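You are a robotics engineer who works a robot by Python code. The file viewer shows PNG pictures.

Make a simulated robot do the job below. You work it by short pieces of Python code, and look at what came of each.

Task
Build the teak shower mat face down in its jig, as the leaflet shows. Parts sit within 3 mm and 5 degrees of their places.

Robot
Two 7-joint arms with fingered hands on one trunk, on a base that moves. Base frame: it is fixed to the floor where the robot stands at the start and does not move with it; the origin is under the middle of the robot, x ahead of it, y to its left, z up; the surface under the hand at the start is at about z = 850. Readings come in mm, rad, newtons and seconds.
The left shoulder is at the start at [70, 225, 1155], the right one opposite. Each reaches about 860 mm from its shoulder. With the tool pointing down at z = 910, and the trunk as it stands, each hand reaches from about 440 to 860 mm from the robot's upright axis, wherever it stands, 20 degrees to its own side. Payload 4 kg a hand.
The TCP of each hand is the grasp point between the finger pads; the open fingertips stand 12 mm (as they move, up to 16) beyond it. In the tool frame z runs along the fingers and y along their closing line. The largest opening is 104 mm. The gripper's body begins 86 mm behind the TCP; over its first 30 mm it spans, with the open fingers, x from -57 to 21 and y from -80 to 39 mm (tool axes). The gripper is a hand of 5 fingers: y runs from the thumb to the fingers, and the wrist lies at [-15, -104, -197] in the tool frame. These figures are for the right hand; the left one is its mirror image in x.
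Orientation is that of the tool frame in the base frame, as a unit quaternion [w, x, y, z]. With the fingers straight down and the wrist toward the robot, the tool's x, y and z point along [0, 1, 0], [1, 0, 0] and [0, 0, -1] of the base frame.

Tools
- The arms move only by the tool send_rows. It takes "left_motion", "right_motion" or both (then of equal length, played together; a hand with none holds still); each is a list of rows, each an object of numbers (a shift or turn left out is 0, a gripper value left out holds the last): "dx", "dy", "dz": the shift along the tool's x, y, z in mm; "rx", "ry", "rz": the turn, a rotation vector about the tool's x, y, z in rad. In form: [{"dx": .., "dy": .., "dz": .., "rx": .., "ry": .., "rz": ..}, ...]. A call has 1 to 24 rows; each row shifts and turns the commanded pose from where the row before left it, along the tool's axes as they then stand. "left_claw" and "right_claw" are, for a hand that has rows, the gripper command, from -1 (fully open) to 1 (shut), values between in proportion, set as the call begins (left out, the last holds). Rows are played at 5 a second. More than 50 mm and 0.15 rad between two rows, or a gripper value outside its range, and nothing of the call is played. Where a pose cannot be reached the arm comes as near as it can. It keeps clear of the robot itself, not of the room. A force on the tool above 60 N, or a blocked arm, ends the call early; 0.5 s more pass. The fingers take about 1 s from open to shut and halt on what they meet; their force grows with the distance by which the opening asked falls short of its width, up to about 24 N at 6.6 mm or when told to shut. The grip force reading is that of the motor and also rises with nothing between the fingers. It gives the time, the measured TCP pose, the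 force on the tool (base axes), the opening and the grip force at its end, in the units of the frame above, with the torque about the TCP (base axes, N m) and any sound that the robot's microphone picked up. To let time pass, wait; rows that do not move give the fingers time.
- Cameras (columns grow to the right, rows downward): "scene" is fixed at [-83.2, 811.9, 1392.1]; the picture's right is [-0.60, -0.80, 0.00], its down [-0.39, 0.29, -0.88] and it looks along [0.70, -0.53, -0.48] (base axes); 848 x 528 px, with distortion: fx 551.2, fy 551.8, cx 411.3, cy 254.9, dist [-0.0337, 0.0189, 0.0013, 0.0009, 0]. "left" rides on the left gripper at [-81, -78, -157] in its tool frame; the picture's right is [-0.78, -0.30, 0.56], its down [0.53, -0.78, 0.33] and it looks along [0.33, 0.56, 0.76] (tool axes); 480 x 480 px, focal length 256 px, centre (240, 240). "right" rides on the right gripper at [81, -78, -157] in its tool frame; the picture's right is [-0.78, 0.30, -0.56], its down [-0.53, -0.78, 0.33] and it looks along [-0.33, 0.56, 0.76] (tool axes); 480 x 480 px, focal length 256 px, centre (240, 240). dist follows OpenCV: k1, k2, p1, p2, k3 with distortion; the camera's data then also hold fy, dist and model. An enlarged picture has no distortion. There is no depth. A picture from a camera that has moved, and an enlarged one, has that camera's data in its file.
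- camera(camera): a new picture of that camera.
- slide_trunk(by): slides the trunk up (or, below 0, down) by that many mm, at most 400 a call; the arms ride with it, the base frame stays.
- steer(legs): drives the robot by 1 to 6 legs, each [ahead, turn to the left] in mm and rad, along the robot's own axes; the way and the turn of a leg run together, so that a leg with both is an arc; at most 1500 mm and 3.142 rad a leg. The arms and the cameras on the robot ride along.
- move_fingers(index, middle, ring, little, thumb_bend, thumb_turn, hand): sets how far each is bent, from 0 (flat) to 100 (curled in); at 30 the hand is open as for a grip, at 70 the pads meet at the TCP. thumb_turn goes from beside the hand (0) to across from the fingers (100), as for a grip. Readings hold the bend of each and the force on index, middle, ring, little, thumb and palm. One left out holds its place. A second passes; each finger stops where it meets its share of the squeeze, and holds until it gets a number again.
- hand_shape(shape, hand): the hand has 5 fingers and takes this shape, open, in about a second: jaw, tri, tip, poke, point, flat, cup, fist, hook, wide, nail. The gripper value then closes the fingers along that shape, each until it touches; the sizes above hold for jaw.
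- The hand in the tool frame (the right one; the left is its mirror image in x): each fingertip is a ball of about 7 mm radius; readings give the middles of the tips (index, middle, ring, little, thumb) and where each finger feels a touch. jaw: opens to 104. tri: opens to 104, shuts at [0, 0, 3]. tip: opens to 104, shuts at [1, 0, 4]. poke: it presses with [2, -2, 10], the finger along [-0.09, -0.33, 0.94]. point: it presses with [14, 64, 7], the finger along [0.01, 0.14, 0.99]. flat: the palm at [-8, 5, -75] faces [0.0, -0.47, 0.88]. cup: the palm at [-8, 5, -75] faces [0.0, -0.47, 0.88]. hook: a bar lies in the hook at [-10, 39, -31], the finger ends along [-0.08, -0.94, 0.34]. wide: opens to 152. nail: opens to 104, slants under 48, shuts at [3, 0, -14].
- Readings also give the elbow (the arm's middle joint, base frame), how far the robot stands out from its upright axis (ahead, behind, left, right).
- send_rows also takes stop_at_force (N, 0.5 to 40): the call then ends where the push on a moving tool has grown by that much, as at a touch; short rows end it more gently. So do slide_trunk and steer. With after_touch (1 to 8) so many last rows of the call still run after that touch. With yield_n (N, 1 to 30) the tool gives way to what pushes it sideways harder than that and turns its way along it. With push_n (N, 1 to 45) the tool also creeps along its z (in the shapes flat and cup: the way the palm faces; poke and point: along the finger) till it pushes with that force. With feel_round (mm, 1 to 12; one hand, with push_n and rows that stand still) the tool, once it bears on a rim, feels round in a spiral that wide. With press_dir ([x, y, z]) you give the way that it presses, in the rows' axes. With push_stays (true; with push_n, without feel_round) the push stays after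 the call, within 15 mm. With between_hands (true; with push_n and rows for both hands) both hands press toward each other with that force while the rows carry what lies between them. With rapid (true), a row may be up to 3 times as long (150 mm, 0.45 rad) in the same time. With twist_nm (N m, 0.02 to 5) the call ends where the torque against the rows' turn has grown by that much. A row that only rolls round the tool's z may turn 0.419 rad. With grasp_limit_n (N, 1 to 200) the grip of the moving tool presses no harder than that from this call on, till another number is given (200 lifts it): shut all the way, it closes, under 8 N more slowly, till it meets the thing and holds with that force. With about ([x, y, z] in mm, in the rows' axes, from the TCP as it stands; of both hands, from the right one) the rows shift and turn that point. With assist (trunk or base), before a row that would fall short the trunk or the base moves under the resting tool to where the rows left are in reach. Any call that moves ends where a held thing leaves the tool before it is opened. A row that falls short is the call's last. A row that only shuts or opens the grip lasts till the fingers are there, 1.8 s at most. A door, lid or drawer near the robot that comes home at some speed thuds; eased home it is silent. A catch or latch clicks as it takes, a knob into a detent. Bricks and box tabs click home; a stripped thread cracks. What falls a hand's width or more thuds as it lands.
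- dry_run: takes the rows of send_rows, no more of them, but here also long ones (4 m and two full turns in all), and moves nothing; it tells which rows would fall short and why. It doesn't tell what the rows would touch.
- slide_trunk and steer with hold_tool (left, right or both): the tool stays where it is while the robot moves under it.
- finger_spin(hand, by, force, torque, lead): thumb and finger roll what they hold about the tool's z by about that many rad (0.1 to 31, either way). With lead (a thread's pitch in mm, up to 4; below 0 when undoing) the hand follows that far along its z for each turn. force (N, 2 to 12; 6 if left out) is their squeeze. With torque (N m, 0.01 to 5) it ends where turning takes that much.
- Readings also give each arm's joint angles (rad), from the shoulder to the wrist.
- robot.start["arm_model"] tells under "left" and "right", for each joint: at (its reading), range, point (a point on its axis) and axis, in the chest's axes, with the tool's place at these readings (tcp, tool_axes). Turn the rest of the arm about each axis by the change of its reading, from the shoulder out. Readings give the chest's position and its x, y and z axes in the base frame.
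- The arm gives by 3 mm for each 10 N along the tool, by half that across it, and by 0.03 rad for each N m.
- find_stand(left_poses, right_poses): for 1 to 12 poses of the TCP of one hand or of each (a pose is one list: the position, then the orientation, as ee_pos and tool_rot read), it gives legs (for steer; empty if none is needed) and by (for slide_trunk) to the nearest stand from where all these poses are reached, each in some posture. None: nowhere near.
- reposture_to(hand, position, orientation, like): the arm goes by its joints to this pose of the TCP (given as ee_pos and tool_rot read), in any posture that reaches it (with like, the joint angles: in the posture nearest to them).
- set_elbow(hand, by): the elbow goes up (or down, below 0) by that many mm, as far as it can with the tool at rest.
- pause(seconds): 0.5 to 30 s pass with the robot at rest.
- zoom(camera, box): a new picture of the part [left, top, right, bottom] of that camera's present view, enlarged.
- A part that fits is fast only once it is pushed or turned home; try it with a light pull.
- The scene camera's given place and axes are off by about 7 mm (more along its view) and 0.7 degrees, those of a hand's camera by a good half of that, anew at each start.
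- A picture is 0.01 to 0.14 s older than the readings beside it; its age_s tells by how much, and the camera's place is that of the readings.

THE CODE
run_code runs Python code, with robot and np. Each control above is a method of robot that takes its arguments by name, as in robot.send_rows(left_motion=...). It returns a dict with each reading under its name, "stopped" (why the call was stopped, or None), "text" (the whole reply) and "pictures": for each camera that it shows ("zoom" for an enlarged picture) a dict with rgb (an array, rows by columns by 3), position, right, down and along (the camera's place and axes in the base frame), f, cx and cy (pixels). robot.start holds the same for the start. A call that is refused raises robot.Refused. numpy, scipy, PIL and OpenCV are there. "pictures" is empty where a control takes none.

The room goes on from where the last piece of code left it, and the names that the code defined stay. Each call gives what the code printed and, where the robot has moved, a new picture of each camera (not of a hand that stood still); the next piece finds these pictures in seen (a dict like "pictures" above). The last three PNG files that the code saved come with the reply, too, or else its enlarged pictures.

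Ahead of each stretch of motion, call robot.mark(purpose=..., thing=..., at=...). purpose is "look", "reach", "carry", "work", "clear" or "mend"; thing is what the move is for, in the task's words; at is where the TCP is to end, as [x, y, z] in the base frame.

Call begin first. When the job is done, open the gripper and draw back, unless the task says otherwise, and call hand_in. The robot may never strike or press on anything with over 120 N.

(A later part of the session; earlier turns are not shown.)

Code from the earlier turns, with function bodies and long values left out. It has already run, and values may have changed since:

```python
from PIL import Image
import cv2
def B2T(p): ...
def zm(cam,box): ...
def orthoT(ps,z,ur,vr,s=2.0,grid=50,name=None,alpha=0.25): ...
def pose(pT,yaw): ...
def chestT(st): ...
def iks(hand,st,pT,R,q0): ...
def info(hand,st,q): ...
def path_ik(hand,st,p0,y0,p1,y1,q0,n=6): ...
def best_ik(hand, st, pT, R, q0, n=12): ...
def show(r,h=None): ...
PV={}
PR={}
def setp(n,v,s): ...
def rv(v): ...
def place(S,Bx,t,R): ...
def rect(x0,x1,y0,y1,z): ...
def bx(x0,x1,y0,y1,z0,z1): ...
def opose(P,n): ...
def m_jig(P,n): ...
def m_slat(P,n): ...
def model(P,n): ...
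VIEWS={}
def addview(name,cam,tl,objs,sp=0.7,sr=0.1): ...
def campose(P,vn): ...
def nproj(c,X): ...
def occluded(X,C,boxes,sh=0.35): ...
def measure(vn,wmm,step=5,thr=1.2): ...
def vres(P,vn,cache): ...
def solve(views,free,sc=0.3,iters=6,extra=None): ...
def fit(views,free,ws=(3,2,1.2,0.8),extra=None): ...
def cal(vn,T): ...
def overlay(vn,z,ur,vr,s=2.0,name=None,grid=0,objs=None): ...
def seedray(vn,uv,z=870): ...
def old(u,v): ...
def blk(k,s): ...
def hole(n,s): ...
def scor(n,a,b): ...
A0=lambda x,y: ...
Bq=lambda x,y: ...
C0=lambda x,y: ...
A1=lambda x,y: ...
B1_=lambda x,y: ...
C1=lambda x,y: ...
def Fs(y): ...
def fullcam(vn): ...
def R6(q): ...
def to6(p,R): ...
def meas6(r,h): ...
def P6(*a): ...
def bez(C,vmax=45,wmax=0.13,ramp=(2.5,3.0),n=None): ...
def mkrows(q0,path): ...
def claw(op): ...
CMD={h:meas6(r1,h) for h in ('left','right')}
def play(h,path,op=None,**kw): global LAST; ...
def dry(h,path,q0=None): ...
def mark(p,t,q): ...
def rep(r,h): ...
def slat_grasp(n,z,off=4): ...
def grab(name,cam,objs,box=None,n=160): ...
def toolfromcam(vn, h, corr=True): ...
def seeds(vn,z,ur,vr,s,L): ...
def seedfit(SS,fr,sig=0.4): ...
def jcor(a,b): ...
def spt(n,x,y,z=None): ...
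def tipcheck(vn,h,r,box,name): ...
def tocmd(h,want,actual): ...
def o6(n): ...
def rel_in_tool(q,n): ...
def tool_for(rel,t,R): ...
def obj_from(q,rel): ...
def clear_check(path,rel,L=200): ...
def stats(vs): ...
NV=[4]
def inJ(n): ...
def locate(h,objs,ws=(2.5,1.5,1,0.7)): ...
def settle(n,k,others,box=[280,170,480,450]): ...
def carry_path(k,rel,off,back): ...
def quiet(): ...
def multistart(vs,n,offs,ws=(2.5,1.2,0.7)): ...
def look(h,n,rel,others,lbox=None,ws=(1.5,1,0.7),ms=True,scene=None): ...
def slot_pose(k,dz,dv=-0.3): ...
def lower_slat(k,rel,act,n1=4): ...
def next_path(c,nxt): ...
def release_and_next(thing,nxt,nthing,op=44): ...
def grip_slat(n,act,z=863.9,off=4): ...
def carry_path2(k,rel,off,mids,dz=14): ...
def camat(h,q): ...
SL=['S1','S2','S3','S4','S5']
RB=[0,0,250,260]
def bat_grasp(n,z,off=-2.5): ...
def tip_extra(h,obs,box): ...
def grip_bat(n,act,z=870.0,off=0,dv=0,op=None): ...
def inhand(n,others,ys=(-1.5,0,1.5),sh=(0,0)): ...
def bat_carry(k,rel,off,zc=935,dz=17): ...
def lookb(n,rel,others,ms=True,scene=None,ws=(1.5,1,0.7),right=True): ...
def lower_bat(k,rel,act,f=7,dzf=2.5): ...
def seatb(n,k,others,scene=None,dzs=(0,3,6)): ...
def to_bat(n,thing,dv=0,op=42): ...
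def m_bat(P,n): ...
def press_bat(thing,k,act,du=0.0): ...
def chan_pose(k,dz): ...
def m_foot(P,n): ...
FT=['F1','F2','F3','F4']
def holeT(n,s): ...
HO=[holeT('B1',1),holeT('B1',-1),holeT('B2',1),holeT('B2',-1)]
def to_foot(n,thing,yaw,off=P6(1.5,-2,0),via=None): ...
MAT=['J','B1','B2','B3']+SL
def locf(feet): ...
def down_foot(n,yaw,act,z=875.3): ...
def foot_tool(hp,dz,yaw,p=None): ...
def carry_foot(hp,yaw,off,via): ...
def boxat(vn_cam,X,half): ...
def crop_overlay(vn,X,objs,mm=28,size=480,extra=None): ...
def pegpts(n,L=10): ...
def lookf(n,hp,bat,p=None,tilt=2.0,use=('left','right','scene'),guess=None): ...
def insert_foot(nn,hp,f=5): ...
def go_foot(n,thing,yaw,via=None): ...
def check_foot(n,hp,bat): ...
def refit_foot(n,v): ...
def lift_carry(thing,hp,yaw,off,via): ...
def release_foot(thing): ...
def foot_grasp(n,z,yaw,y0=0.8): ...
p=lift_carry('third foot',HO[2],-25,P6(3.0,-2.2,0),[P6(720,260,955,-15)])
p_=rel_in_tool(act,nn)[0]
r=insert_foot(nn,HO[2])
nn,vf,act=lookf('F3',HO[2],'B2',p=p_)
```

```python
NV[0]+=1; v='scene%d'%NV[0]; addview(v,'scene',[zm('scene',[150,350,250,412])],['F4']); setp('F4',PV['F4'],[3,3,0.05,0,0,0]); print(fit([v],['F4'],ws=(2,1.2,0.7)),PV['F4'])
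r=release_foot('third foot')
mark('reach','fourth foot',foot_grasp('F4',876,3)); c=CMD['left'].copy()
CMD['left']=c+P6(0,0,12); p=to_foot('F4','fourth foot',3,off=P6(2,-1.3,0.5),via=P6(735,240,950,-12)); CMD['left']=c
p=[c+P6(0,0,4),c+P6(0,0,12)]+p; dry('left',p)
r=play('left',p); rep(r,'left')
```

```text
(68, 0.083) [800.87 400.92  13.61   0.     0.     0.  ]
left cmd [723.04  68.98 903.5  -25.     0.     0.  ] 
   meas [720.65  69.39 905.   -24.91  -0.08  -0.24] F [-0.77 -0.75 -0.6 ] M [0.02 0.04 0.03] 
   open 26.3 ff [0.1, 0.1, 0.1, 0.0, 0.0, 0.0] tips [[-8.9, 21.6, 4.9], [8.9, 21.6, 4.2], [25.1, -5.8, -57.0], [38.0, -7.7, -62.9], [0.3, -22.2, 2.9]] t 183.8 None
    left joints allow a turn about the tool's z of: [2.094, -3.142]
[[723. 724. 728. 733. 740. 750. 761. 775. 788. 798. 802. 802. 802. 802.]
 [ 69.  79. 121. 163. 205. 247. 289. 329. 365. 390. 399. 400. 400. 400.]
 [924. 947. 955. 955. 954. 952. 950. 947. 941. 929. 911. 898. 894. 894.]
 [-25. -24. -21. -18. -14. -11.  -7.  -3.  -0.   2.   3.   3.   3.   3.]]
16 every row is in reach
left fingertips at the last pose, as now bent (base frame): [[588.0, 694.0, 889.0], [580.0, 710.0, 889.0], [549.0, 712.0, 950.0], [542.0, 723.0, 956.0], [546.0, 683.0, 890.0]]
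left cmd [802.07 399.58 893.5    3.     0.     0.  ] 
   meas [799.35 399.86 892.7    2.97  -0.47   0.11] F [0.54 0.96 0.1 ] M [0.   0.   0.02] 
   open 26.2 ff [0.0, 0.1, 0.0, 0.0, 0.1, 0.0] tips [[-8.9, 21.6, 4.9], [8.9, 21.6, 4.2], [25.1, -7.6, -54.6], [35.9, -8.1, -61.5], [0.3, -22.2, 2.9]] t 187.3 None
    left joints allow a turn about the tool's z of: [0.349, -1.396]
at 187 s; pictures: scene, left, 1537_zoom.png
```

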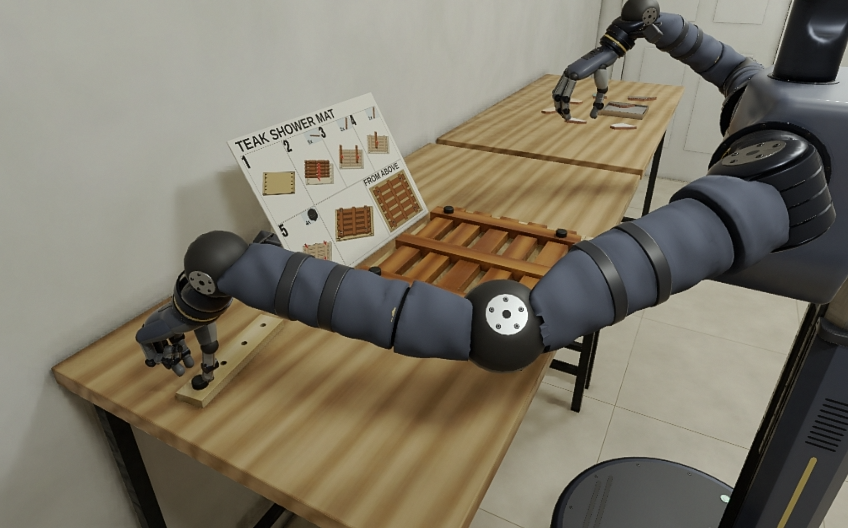

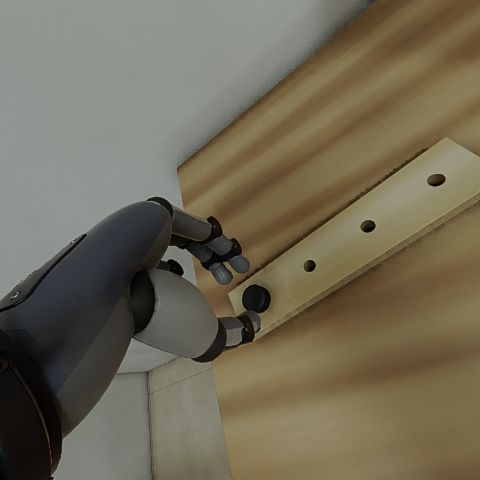

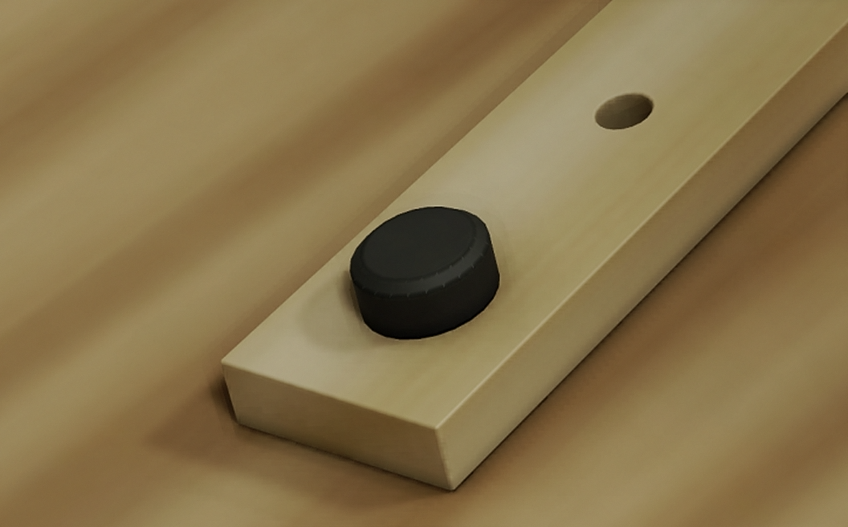

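```python
Image.fromarray(check_foot('F3',HO[2],'B2')).save('a.png')
v,act=locf(['F4']); refit_foot('F4',v); overlay(v,876,(740,880),(250,480),3,name='b.png');
```

```text
F3 base-hole [0.17 0.79 0.11] tilt [-0.03  0.32] [0.16 0.17 0.11 0.   0.72 0.72] [62, 42]
(71, 0.169)
  left63 [ 1.79 -0.17  0.48  0.01 -0.07 -0.03] {'F4': (71, 0.17)}
tool [801.8  401.04 893.59   2.9   -0.27   0.  ] cmd [802.07 399.58 893.5    3.     0.     0.  ]
(70, 0.166) [800.81 400.92  13.61   0.     0.     0.  ]
  left63 [ 1.79 -0.17  0.48  0.01 -0.07 -0.03] {'F4': (70, 0.17)}
at 187 s; pictures: a.png, b.png
```

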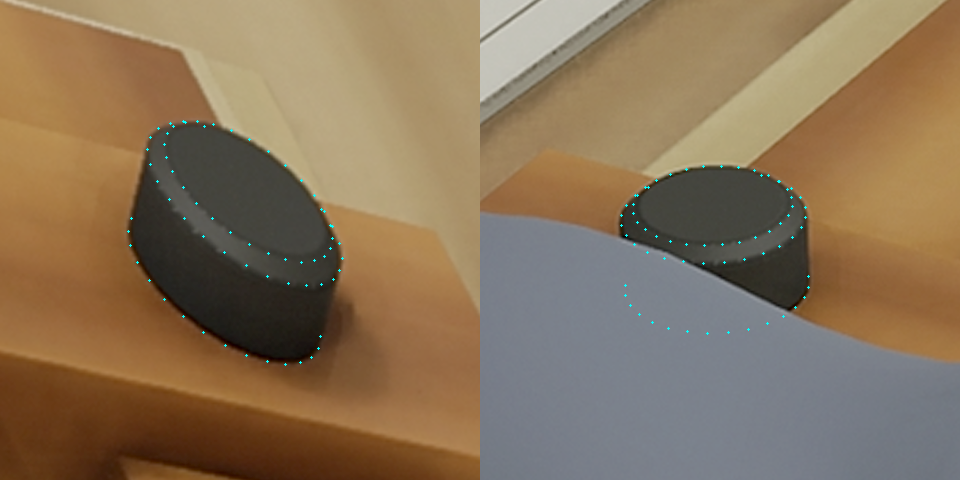

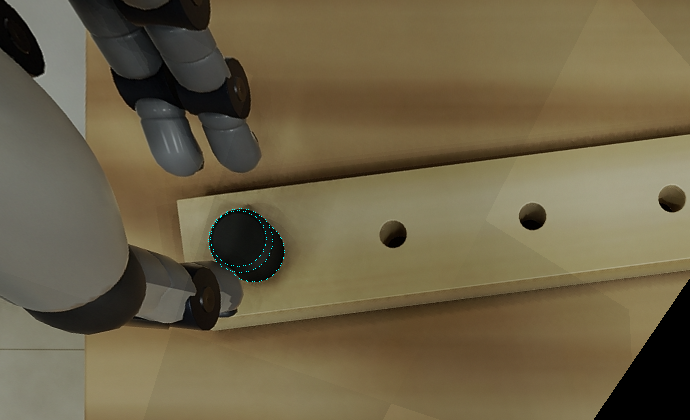

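```python
r=down_foot('F4',3,act,z=875.8)
c=CMD['left'].copy()
r=play('left',[c+P6(0,0,0.3)]*4,op=0,grasp_limit_n=10); rep(r,'left')
v,act=locf(['F4']); print(rel_in_tool(act,'F4')[0])
tipcheck(v,'left',r,[180,230,300,350],'a.png')
pp=rel_in_tool(act,'F4')[0]; relF=(np.array([pp[0]-0.5,0.3,12.2]),None)
p=lift_carry('fourth foot',HO[3],-90,P6(3.2,-2.2,0),[P6(660,330,955,-30),P6(530,150,960,-85)]); dry('left',p+[p[-1]+P6(0,0,-16)])
```

```text
left cmd [800.3  399.02 875.71   3.1    0.27  -0.  ] 
   meas [796.19 401.38 875.5    2.97   0.2    0.12] F [0.76 0.97 1.  ] M [-0.02 -0.04 -0.02] 
   open 26.3 ff [1.2, 0.0, 0.0, 0.0, 0.0, 0.1] tips [[-8.9, 21.6, 4.9], [8.9, 21.6, 4.2], [25.1, -7.6, -54.6], [35.9, -8.1, -61.5], [0.3, -22.2, 2.9]] t 188.9 None
    left joints allow a turn about the tool's z of: [0.349, -1.396]
left cmd [800.3  399.02 876.01   3.1    0.27  -0.  ] 
   meas [796.06 401.33 875.5    2.97   0.2    0.12] F [-0.19  0.31  2.6 ] M [ 0.03  0.01 -0.01] 
   open 13.5 ff [7.6, 3.5, 0.0, 0.0, 9.8, 0.0] tips [[-9.3, 14.9, 3.2], [9.0, 13.5, 4.3], [25.0, -7.5, -61.1], [36.4, -7.9, -67.5], [0.5, -15.4, 3.5]] t 190.4 None
    left joints allow a turn about the tool's z of: [0.349, -1.571]
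(61, 0.147)
  left64 [ 1.82 -0.3   0.56  0.   -0.06 -0.03] {'F4': (61, 0.15)}
tool [799.24 400.43 876.88   2.99   0.15  -0.  ] cmd [800.3  399.02 876.01   3.1    0.27  -0.  ]
[ 0.37  1.6  12.32]
[[800. 791. 770. 746. 722. 700. 677. 655. 633. 611. 589. 566. 543. 520. 497. 481. 475. 475. 475. 475.]
 [399. 394. 380. 362. 343. 323. 303. 281. 259. 236. 211. 185. 158. 128.  99.  76.  68.  67.  67.  67.]
 [898. 915. 930. 939. 944. 948. 951. 953. 955. 957. 958. 959. 959. 959. 957. 951. 934. 922. 918. 918.]
 [  3.   1.  -5. -12. -18. -25. -32. -39. -45. -52. -59. -66. -72. -79. -85. -89. -90. -90. -90. -90.]]
24 every row is in reach
left fingertips at the last pose, as now bent (base frame): [[400.0, 238.0, 899.0], [416.0, 246.0, 899.0], [422.0, 272.0, 964.0], [432.0, 278.0, 969.0], [396.0, 269.0, 899.0]]
at 190 s; pictures: scene, left, a.png
```

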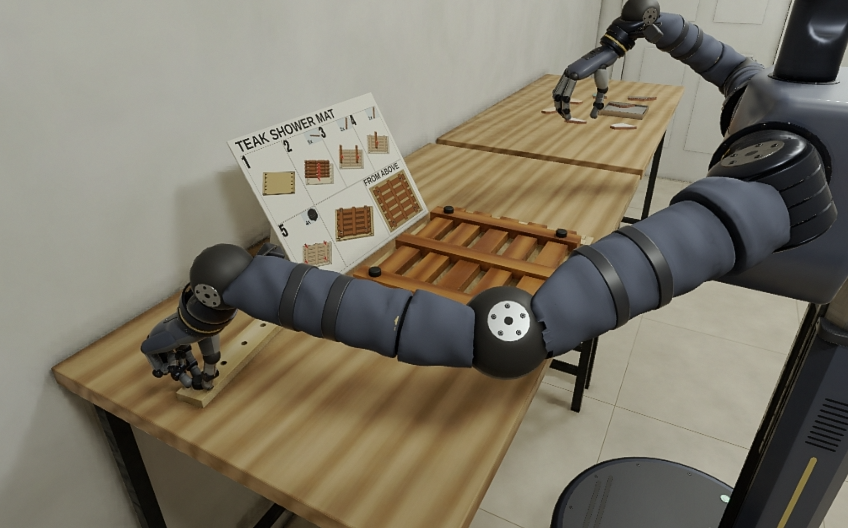

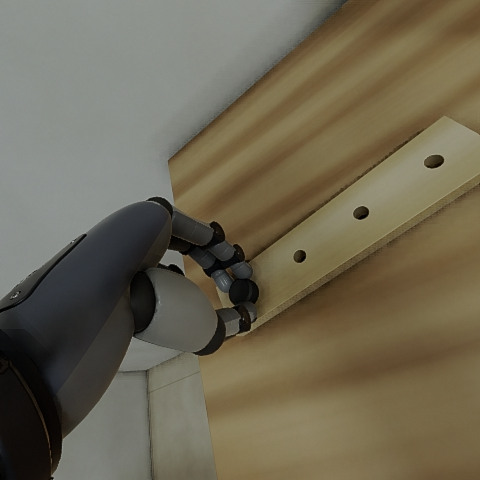

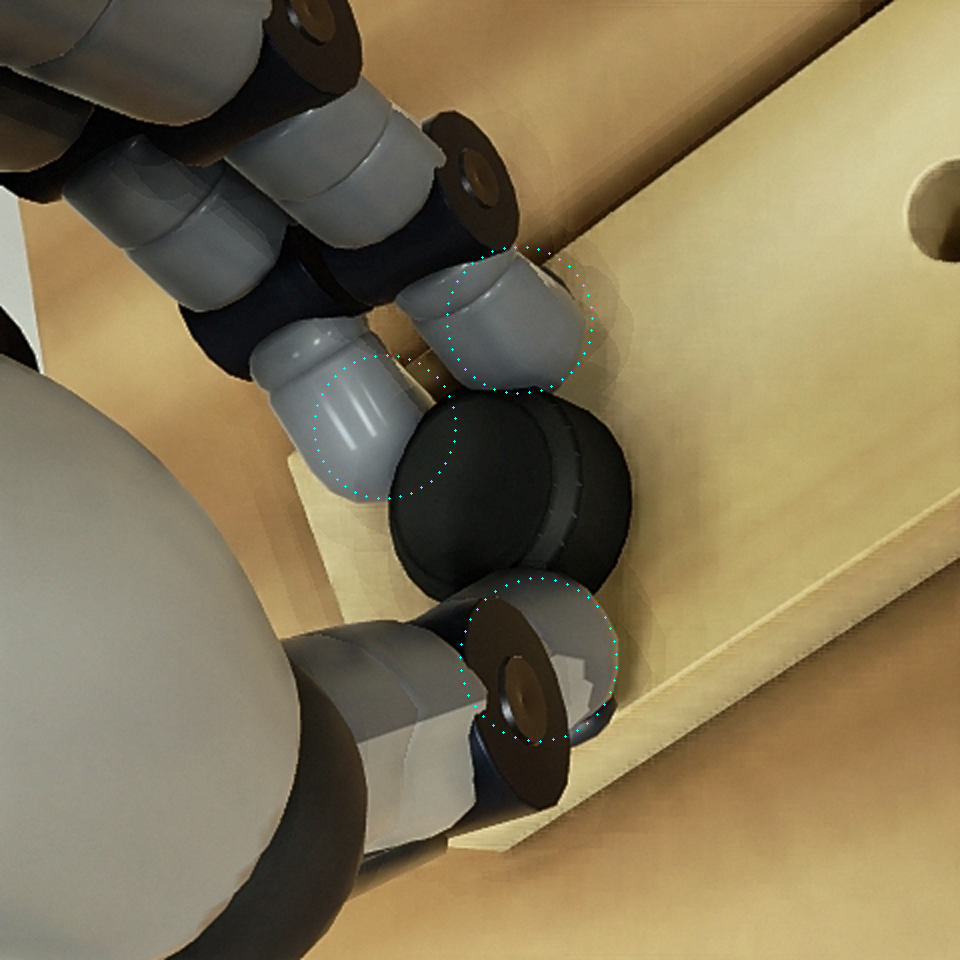

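```python
r=play('left',p); rep(r,'left'); print(B2T(r['left_elbow']),r['left_joint angles'])
```

```text
left cmd [474.67  67.05 917.77 -90.     0.     0.  ] 
   meas [471.7   69.99 919.4  -89.97   0.02   0.11] F [ 0.12 -0.71 -0.2 ] M [ 0.01 -0.03  0.03] 
   open 14.2 ff [6.0, 4.0, 0.1, 0.0, 9.8, 0.0] tips [[-9.3, 14.9, 3.2], [9.7, 12.9, 3.7], [25.4, -4.2, -66.4], [37.0, -4.3, -71.3], [0.5, -15.4, 3.5]] t 195.1 None
    left joints allow a turn about the tool's z of: [2.967, -0.698]
[ 275.47  388.81 1029.4 ] [0.532, 1.138, -0.49, 2.238, 1.738, -1.361, -0.698]
at 195 s; pictures: scene, left
```

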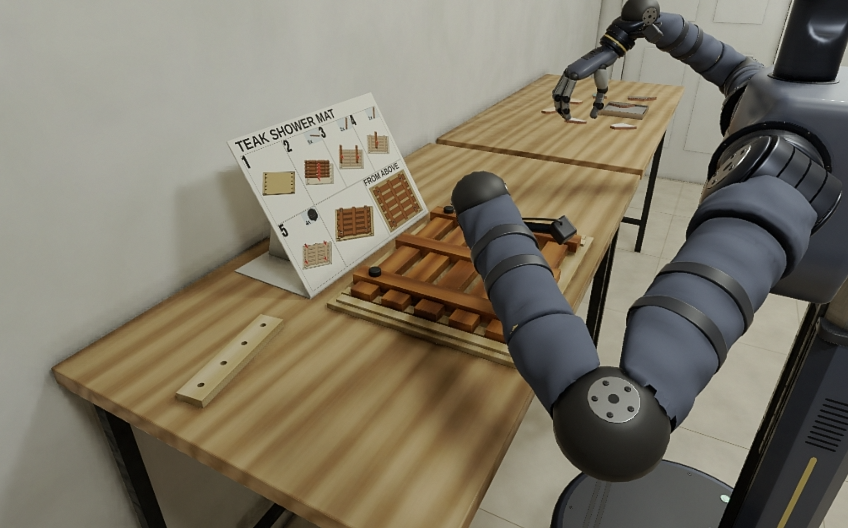

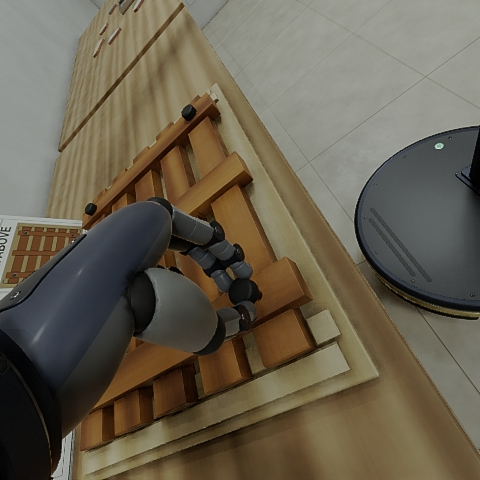

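```python
nn,vf,act=lookf('F4',HO[3],'B2')
```

```text
(1002, 0.139)
  left65 [ 0.51  1.16  0.52  0.02 -0.24  0.  ] {'B2': (69, 0.25), 'F4_65': (63, 0.09)}
  scene65 None {'B2': (23, 0.14)}
pred [471.83  70.77  56.07   0.     0.     0.  ] fit [471.95  69.81  56.62   0.     0.49   1.03] [0.56 0.57 0.99 0.   1.42 1.37] 
base-hole [ 0.61  0.86 17.  ] tip-hole [0.43 0.95 7.01] 
tool [471.94  71.06 919.22 -89.98   0.08   0.08] cmd [474.67  67.05 917.77 -90.     0.     0.  ] rel [-0.01  1.26 11.64]
at 195 s; pictures: a.png
```

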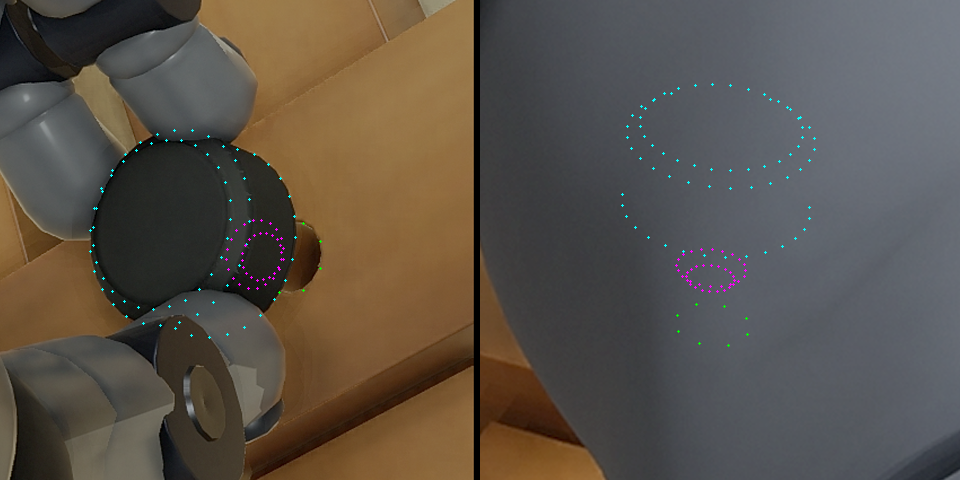

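```python
NV[0]+=1; k=NV[0]; v2=[vf[0],grab('right%d'%k,'right',MAT,RB,100),grab('scene%d'%k,'scene',MAT,[320,190,600,380],100)]
for n in SL+['B1','B2','B3']: setp(n,PV[n],[1,1,0.3,0.3,0.2,0.1])
fit(v2[1:2],['v_'+v2[1]],ws=(2,1))
print(fit(v2,['v_'+v2[0],'v_'+v2[1],'J','B1','B2','B3']+SL,ws=(1,0.6))); stats(v2)
print(PV['J']); HO=[holeT('B1',1),holeT('B1',-1),holeT('B2',1),holeT('B2',-1)]; print(HO)
act=toolfromcam(vf[0],'left'); setp(nn,np.r_[PV[nn][:2],act[2]-12.15-PV['zt'][0],0,0,0],[2,2,0.15,0,1,1])
print(fit([vf[0]],[nn],ws=(1,0.6))); t,R=o6(nn); print(PV[nn],t-HO[3],rel_in_tool(act,nn)[0])
Image.fromarray(crop_overlay(vf[0],HO[3]+[0,0,10],[nn,'B2'],size=700)).save('a.png')
```

```text
(2537, 0.085)
  left65 [ 0.42  1.16  0.64  0.02 -0.23  0.01] {'J': (198, 0.09), 'B1': (96, 0.05), 'B2': (70, 0.12), 'B3': (48, 0.07), 'S1': (107, 0.1), 'S2': (86, 0.07), 'S3': (77, 0.08), 'S4': (59, 0.09), 'S5': (51, 0.11), 'F4_65': (63, 0.12)}
  right66 [ 0.33  0.84 -0.45 -0.04 -0.07 -0.14] {'J': (202, 0.06), 'B1': (107, 0.05), 'B2': (53, 0.11), 'B3': (79, 0.05), 'S1': (73, 0.09), 'S2': (112, 0.06), 'S3': (109, 0.11), 'S4': (113, 0.1), 'S5': (119, 0.15)}
  scene66 None {'J': (206, 0.08), 'B1': (57, 0.05), 'B2': (72, 0.09), 'B3': (63, 0.08), 'S1': (41, 0.15), 'S2': (36, 0.11), 'S3': (63, 0.06), 'S4': (78, 0.04), 'S5': (99, 0.07)}
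[594.68 -81.05   0.    -0.17   0.     0.  ]
[array([ 718.42, -231.9 ,  890.56]), array([ 470.19, -231.24,  890.54]), array([719.63,  68.39, 890.48]), array([471.41,  68.59, 890.55])]
(854, 0.089)
[472.15  69.48  56.23   0.     0.12   0.3 ] [ 0.74  0.89 16.64] [ 0.3   1.59 12.15]
at 195 s; pictures: a.png
```

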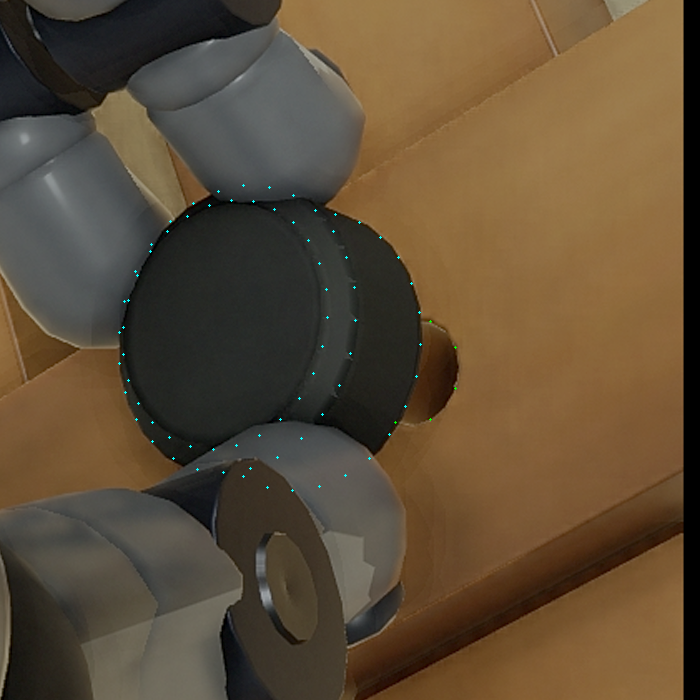

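```python
p_=rel_in_tool(act,nn)[0]
r=insert_foot(nn,HO[3])
nn,vf,act=lookf('F4',HO[3],'B2',p=p_,use=('left',))
```

```text
left cmd [473.96  66.14 900.13 -90.     0.     0.  ] 
   meas [469.66  68.38 901.   -89.97  -0.14  -0.09] F [0.43 0.47 2.3 ] M [-0.03 -0.02  0.01] 
   open 14.3 ff [8.9, 4.0, 0.0, 0.0, 10.2, 0.1] tips [[-9.3, 14.9, 3.2], [9.7, 12.9, 3.7], [25.4, -4.2, -66.4], [37.0, -4.3, -71.3], [0.5, -15.4, 3.5]] t 197.0 None
    left joints allow a turn about the tool's z of: [2.967, -0.698]
(847, 0.093)
  left67 [-0.01  1.54  1.32  0.2  -0.15  0.02] {'B2': (57, 0.15), 'F4_67': (64, 0.1)}
pred [471.29  68.33  39.53   0.     0.     0.  ] fit [471.24  68.45  39.62   0.     0.28   0.87] [0.56 0.57 0.99 0.   1.39 1.33] 
base-hole [-0.17 -0.14  0.02] tip-hole [-0.32 -0.09 -9.98] 
tool [470.96  69.9  902.64 -89.95   0.13   0.04] cmd [473.96  66.14 900.13 -90.     0.     0.  ] rel [ 0.26  1.46 12.07]
at 197 s; pictures: scene, left, a.png
```

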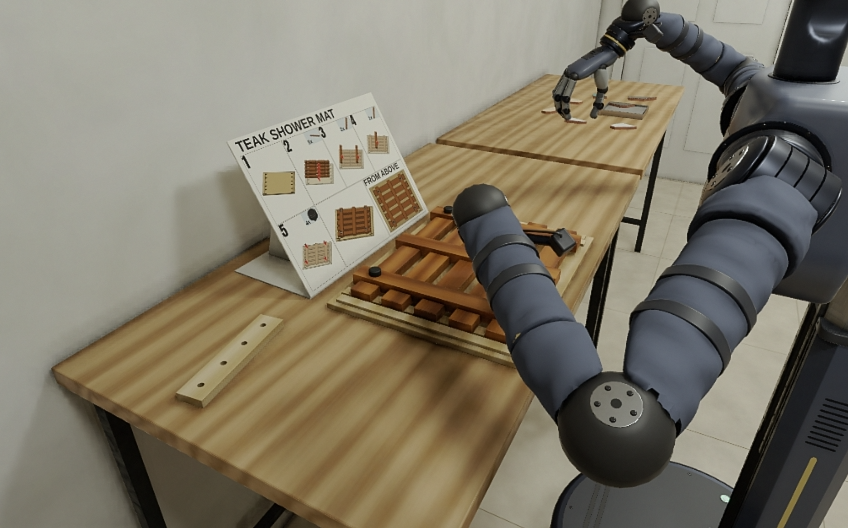

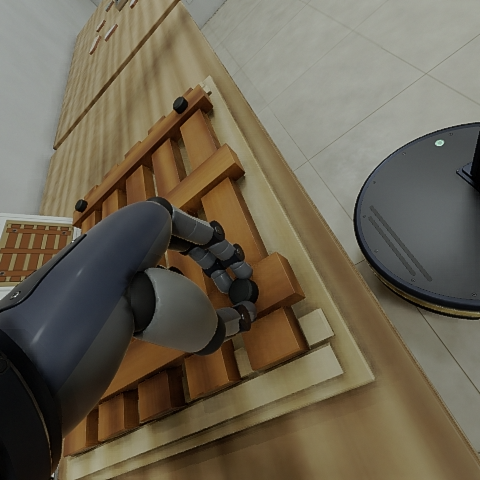

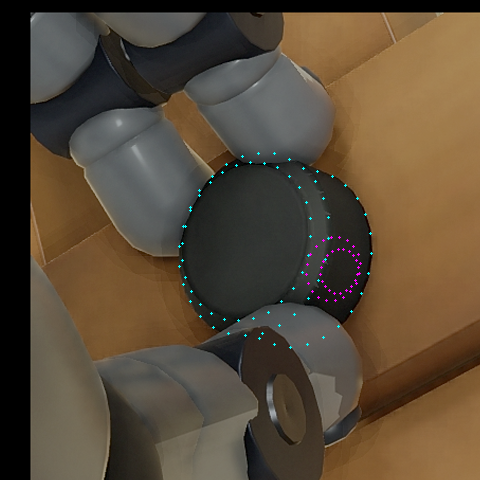

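```python
r=release_foot('fourth foot')
c=CMD['left'].copy(); g=P6(530,290,1070,-85); mark('clear','shower mat',g)
p=[c+P6(0,0,4)]+bez([c+P6(0,0,4),c+P6(0,0,90),P6(500,180,1050,-88),g],vmax=42,ramp=(2.5,3)); dry('left',p)
r=play('left',p,op=104); rep(r,'left')
```

```text
left cmd [473.96  66.14 901.93 -90.     0.     0.  ] 
   meas [470.44  68.91 901.7  -89.97  -0.11   0.02] F [ 0.31 -1.02 -0.1 ] M [0.01 0.03 0.01] 
   open 27.7 ff [0.0, 0.1, 0.1, 0.0, 0.0, 0.0] tips [[-8.6, 20.9, 4.0], [7.8, 21.2, 3.2], [25.3, -6.4, -56.0], [36.9, -8.0, -62.8], [-0.3, -22.3, 2.9]] t 198.5 None
    left joints allow a turn about the tool's z of: [2.967, -0.698]
11 every row is in reach
left fingertips at the last pose, as now bent (base frame): [[364.0, 459.0, 1066.0], [379.0, 467.0, 1066.0], [380.0, 500.0, 1126.0], [390.0, 507.0, 1133.0], [351.0, 501.0, 1067.0]]
left cmd [ 530.  290. 1070.  -85.    0.    0.] 
   meas [ 526.93  292.65 1070.6   -85.25   -0.17   -0.19] F [0.06 0.63 0.  ] M [-0.   -0.01  0.  ] 
   open 96.3 ff [0.0, 0.0, 0.0, 0.0, 0.0, 0.1] tips [[-9.2, 58.7, 2.6], [8.0, 58.4, 4.0], [25.3, -6.4, -56.0], [35.3, -8.6, -60.3], [-0.2, -59.1, 1.1]] t 201.2 None
    left joints allow a turn about the tool's z of: [0.175, -4.363]
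at 201 s; pictures: scene, left
```

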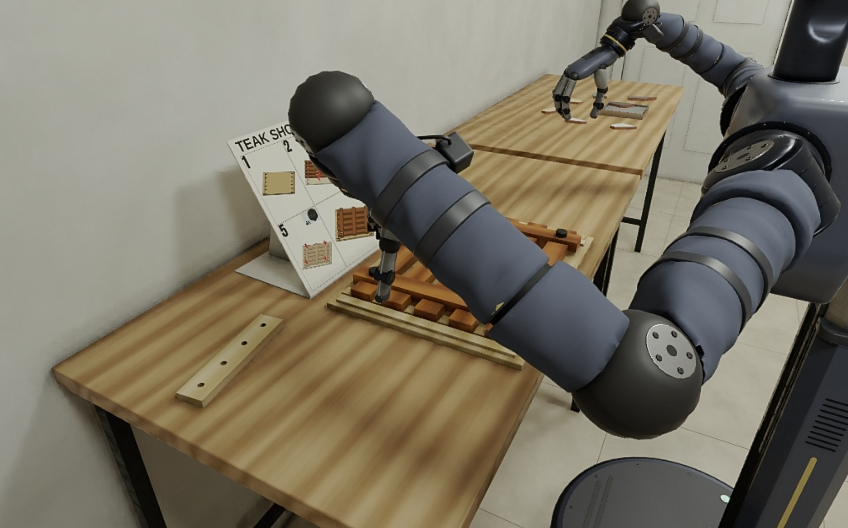

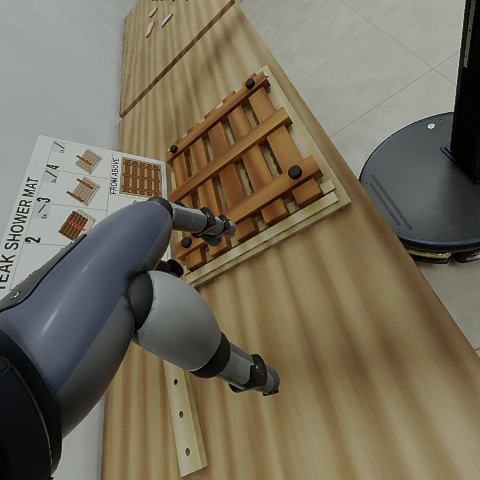

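```python
NV[0]+=1; k=NV[0]
for n,h in zip(FT,HO): setp(n,[h[0],h[1],h[2]-PV['zt'][0],0,0,0],[1.5,1.5,2,0,3,3])
for n in SL+['B1','B2','B3']: setp(n,PV[n],[2,2,2,1,1,1])
vz=[grab('left%d'%k,'left',MAT+FT,[60,0,480,300],100),grab('right%d'%k,'right',MAT+FT,RB,100),grab('scene%d'%k,'scene',MAT+FT,[320,190,600,380],100)]
PR['v_'+vz[0]][1][:]=[1.5]*3+[0.15]*3
fit(vz[:2],['v_'+v for v in vz[:2]],ws=(3,2,1))
print(fit(vz,['v_'+v for v in vz[:2]]+MAT+FT,ws=(1.5,1,0.6))); stats(vz)
print('J',PV['J'])
for n in MAT[1:]+FT: print(n,inJ(n))
Image.fromarray(zm('scene',[310,185,610,375])['rgb']).save('c.png')
orthoT([cal(vz[0],T) for T in VIEWS[vz[0]]['tl']],888,(400,790),(-330,170),2,grid=0,name='b.png');
```

```text
(3175, 0.08)
  left68 [ 0.5   2.28  1.46  0.14 -0.05  0.02] {'J': (247, 0.08), 'B1': (109, 0.05), 'B2': (96, 0.09), 'B3': (106, 0.04), 'S1': (128, 0.11), 'S2': (126, 0.06), 'S3': (124, 0.08), 'S4': (115, 0.11), 'S5': (102, 0.14), 'F1': (66, 0.09), 'F2': (66, 0.06), 'F3': (71, 0.08), 'F4': (59, 0.07)}
  right68 [ 0.44  0.66 -0.5  -0.02 -0.06 -0.13] {'J': (203, 0.06), 'B1': (106, 0.05), 'B2': (53, 0.05), 'B3': (80, 0.03), 'S1': (73, 0.09), 'S2': (111, 0.06), 'S3': (111, 0.11), 'S4': (113, 0.11), 'S5': (116, 0.14), 'F1': (69, 0.07), 'F2': (62, 0.08), 'F3': (62, 0.1)}
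  scene68 None {'J': (187, 0.08), 'B1': (50, 0.05), 'B2': (52, 0.07), 'S1': (39, 0.17), 'S2': (45, 0.1), 'S3': (44, 0.07), 'S4': (35, 0.12), 'S5': (47, 0.09), 'F2': (64, 0.06), 'F3': (33, 0.05), 'F4': (5, 0.46)}
J [594.65 -81.02   0.    -0.16   0.     0.  ]
B1 [   0.07 -150.51   18.59    0.03   -0.04    0.01]
B2 [  0.14 149.82  18.62   0.08   0.1   -0.02]
B3 [ 0.13 -0.01 18.58  0.01  0.1   0.  ]
S1 [-124.1    -0.19   12.66   90.04   -0.17   -0.26]
S2 [-62.13  -0.29  12.5   90.05  -0.21  -0.21]
S3 [-0.1  -0.3  12.48 90.05 -0.32 -0.21]
S4 [62.14 -0.29 12.54 90.12 -0.4  -0.22]
S5 [123.72  -0.16  12.51  90.15  -0.34  -0.22]
F1 [ 123.76 -150.09   39.58    0.16    0.07    0.37]
F2 [-123.59 -150.43   39.68    0.16    0.09    0.24]
F3 [124.57 150.34  39.7    0.16   0.1   -0.01]
F4 [-124.06  149.25   38.94    0.16    0.59    0.48]
at 210 s; pictures: c.png, b.png
```

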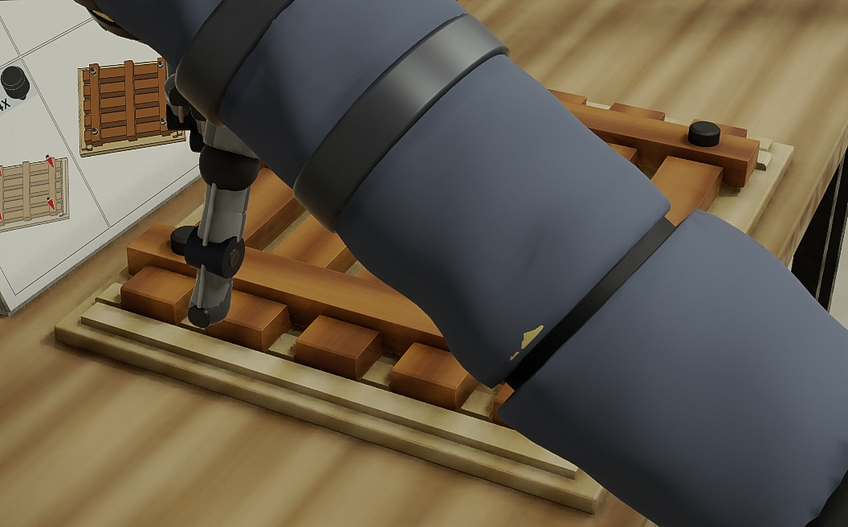

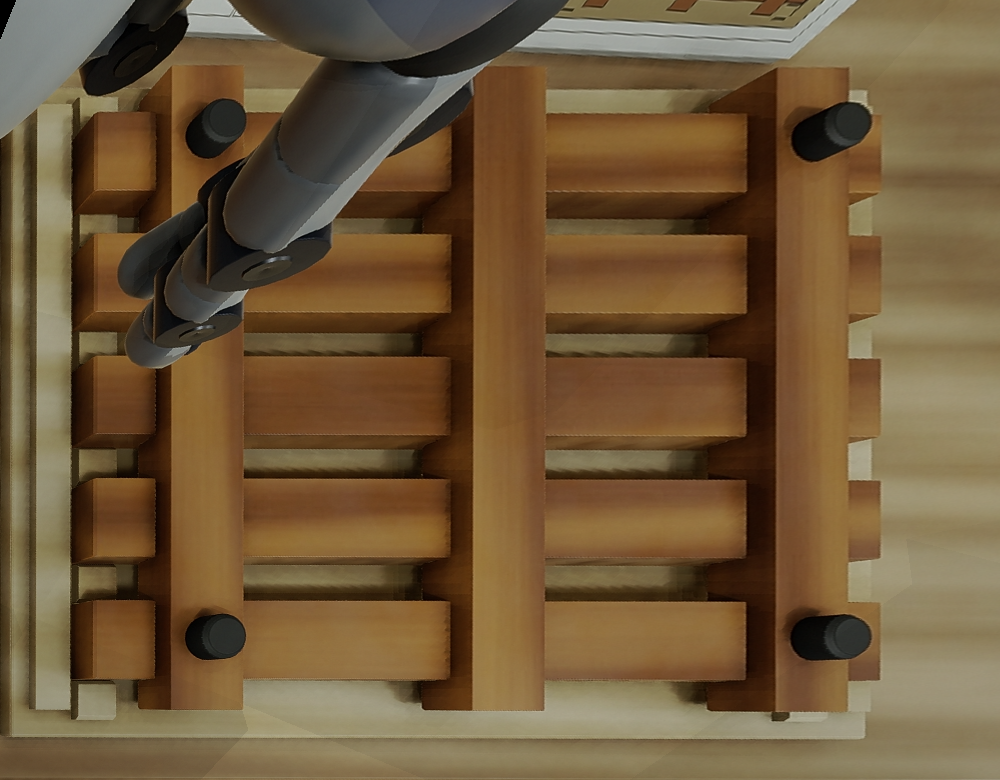

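```python
a=zm('right',[0,0,260,260])['rgb'].astype(float)
r=robot.pause(seconds=1.0); rep(r,'left'); rep(r,'right')
b=zm('right',[0,0,260,260]); Image.fromarray(cv2.resize(b['rgb'],None,fx=1.8,fy=1.8)).save('a.png')
d=np.abs(cv2.GaussianBlur(a/a.mean()-b['rgb']/b['rgb'].mean(),(0,0),1.5)).max(2); print(d.max(),np.percentile(d,99.9))
```

```text
left cmd [ 530.  290. 1070.  -85.    0.    0.] 
   meas [ 526.71  292.42 1070.3   -85.25   -0.17   -0.19] F [ 0.81 -0.14 -0.8 ] M [ 0.01  0.02 -0.02] 
   open 96.3 ff [0.1, 0.0, 0.0, 0.1, 0.1, 0.0] tips [[-9.2, 58.7, 2.6], [8.0, 58.4, 4.0], [25.3, -6.4, -56.0], [35.3, -8.6, -60.3], [-0.2, -59.1, 1.1]] t 213.1 None
right cmd [ 510.5 -440.  1081.    35.     0.     0. ] 
   meas [ 506.17 -438.73 1081.2    34.8    -0.19   -0.17] F [0.44 1.23 0.6 ] M [ 0.01 -0.03  0.01] 
   open 42.9 ff [0.1, 0.0, 0.1, 0.0, 0.0, 0.0] tips [[6.3, 29.0, 4.4], [-10.7, 29.2, 4.0], [-27.3, 28.7, -0.4], [-42.5, 32.3, -12.0], [-0.6, -30.2, 3.1]] t 213.1 None
0.07486686705789174 0.029667889484421544
at 213 s; pictures: scene, a.png
```

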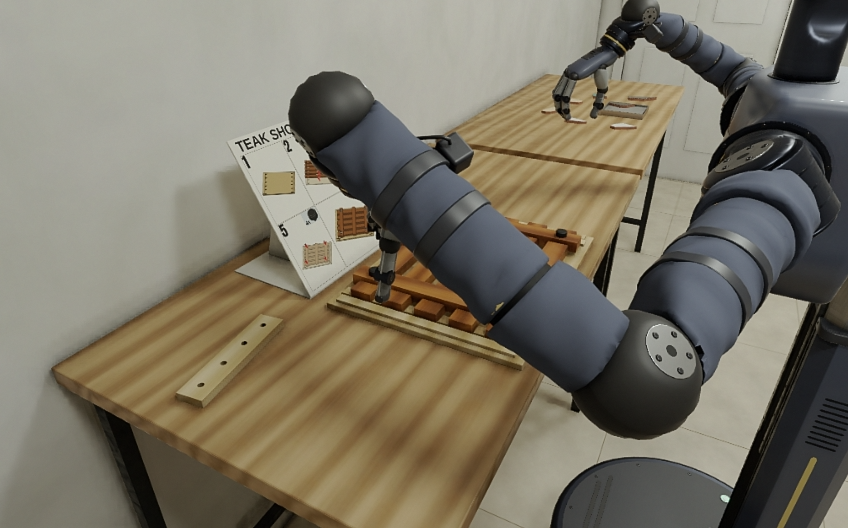

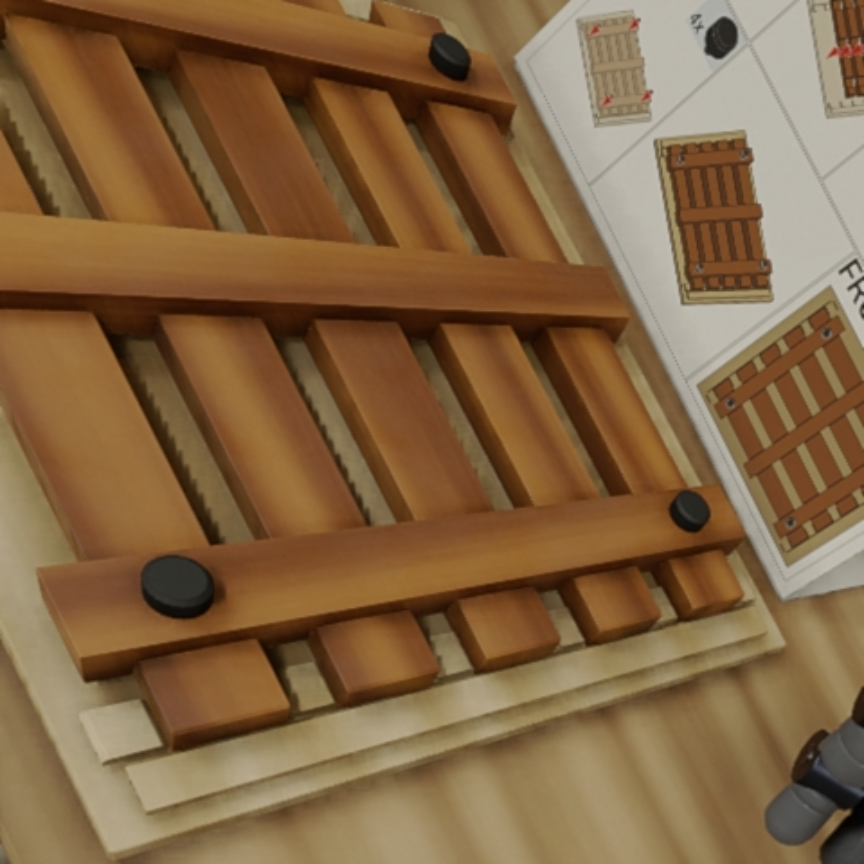

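```python
mark('clear','shower mat',CMD['right'])
r=play('right',[CMD['right']],op=104); print(r['right_opening'],r['left_opening'],r['stopped'])
```

```text
93.8 96.3 None
at 219 s; pictures: scene, right
```

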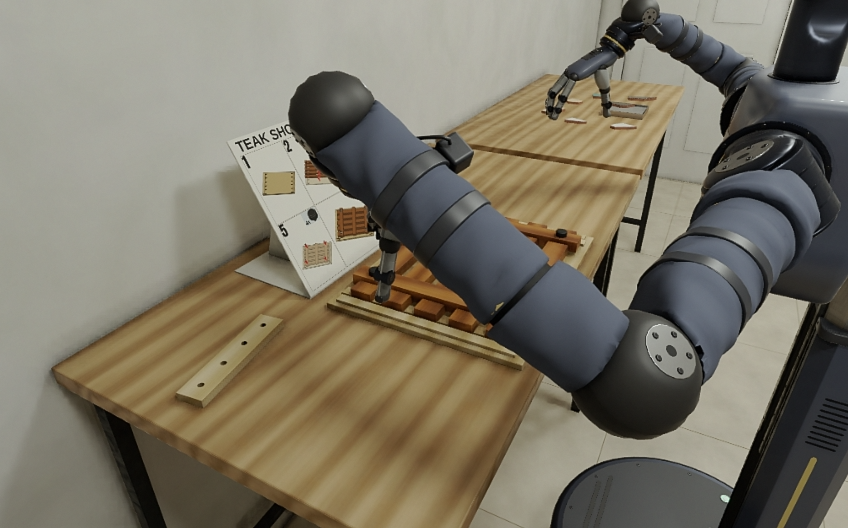

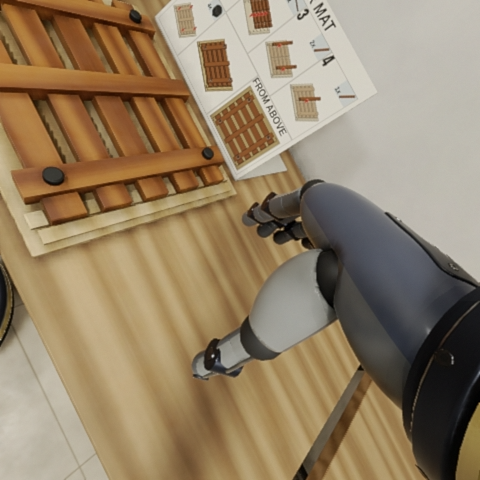

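Request:
hand_in()

```text
Handed in.
```

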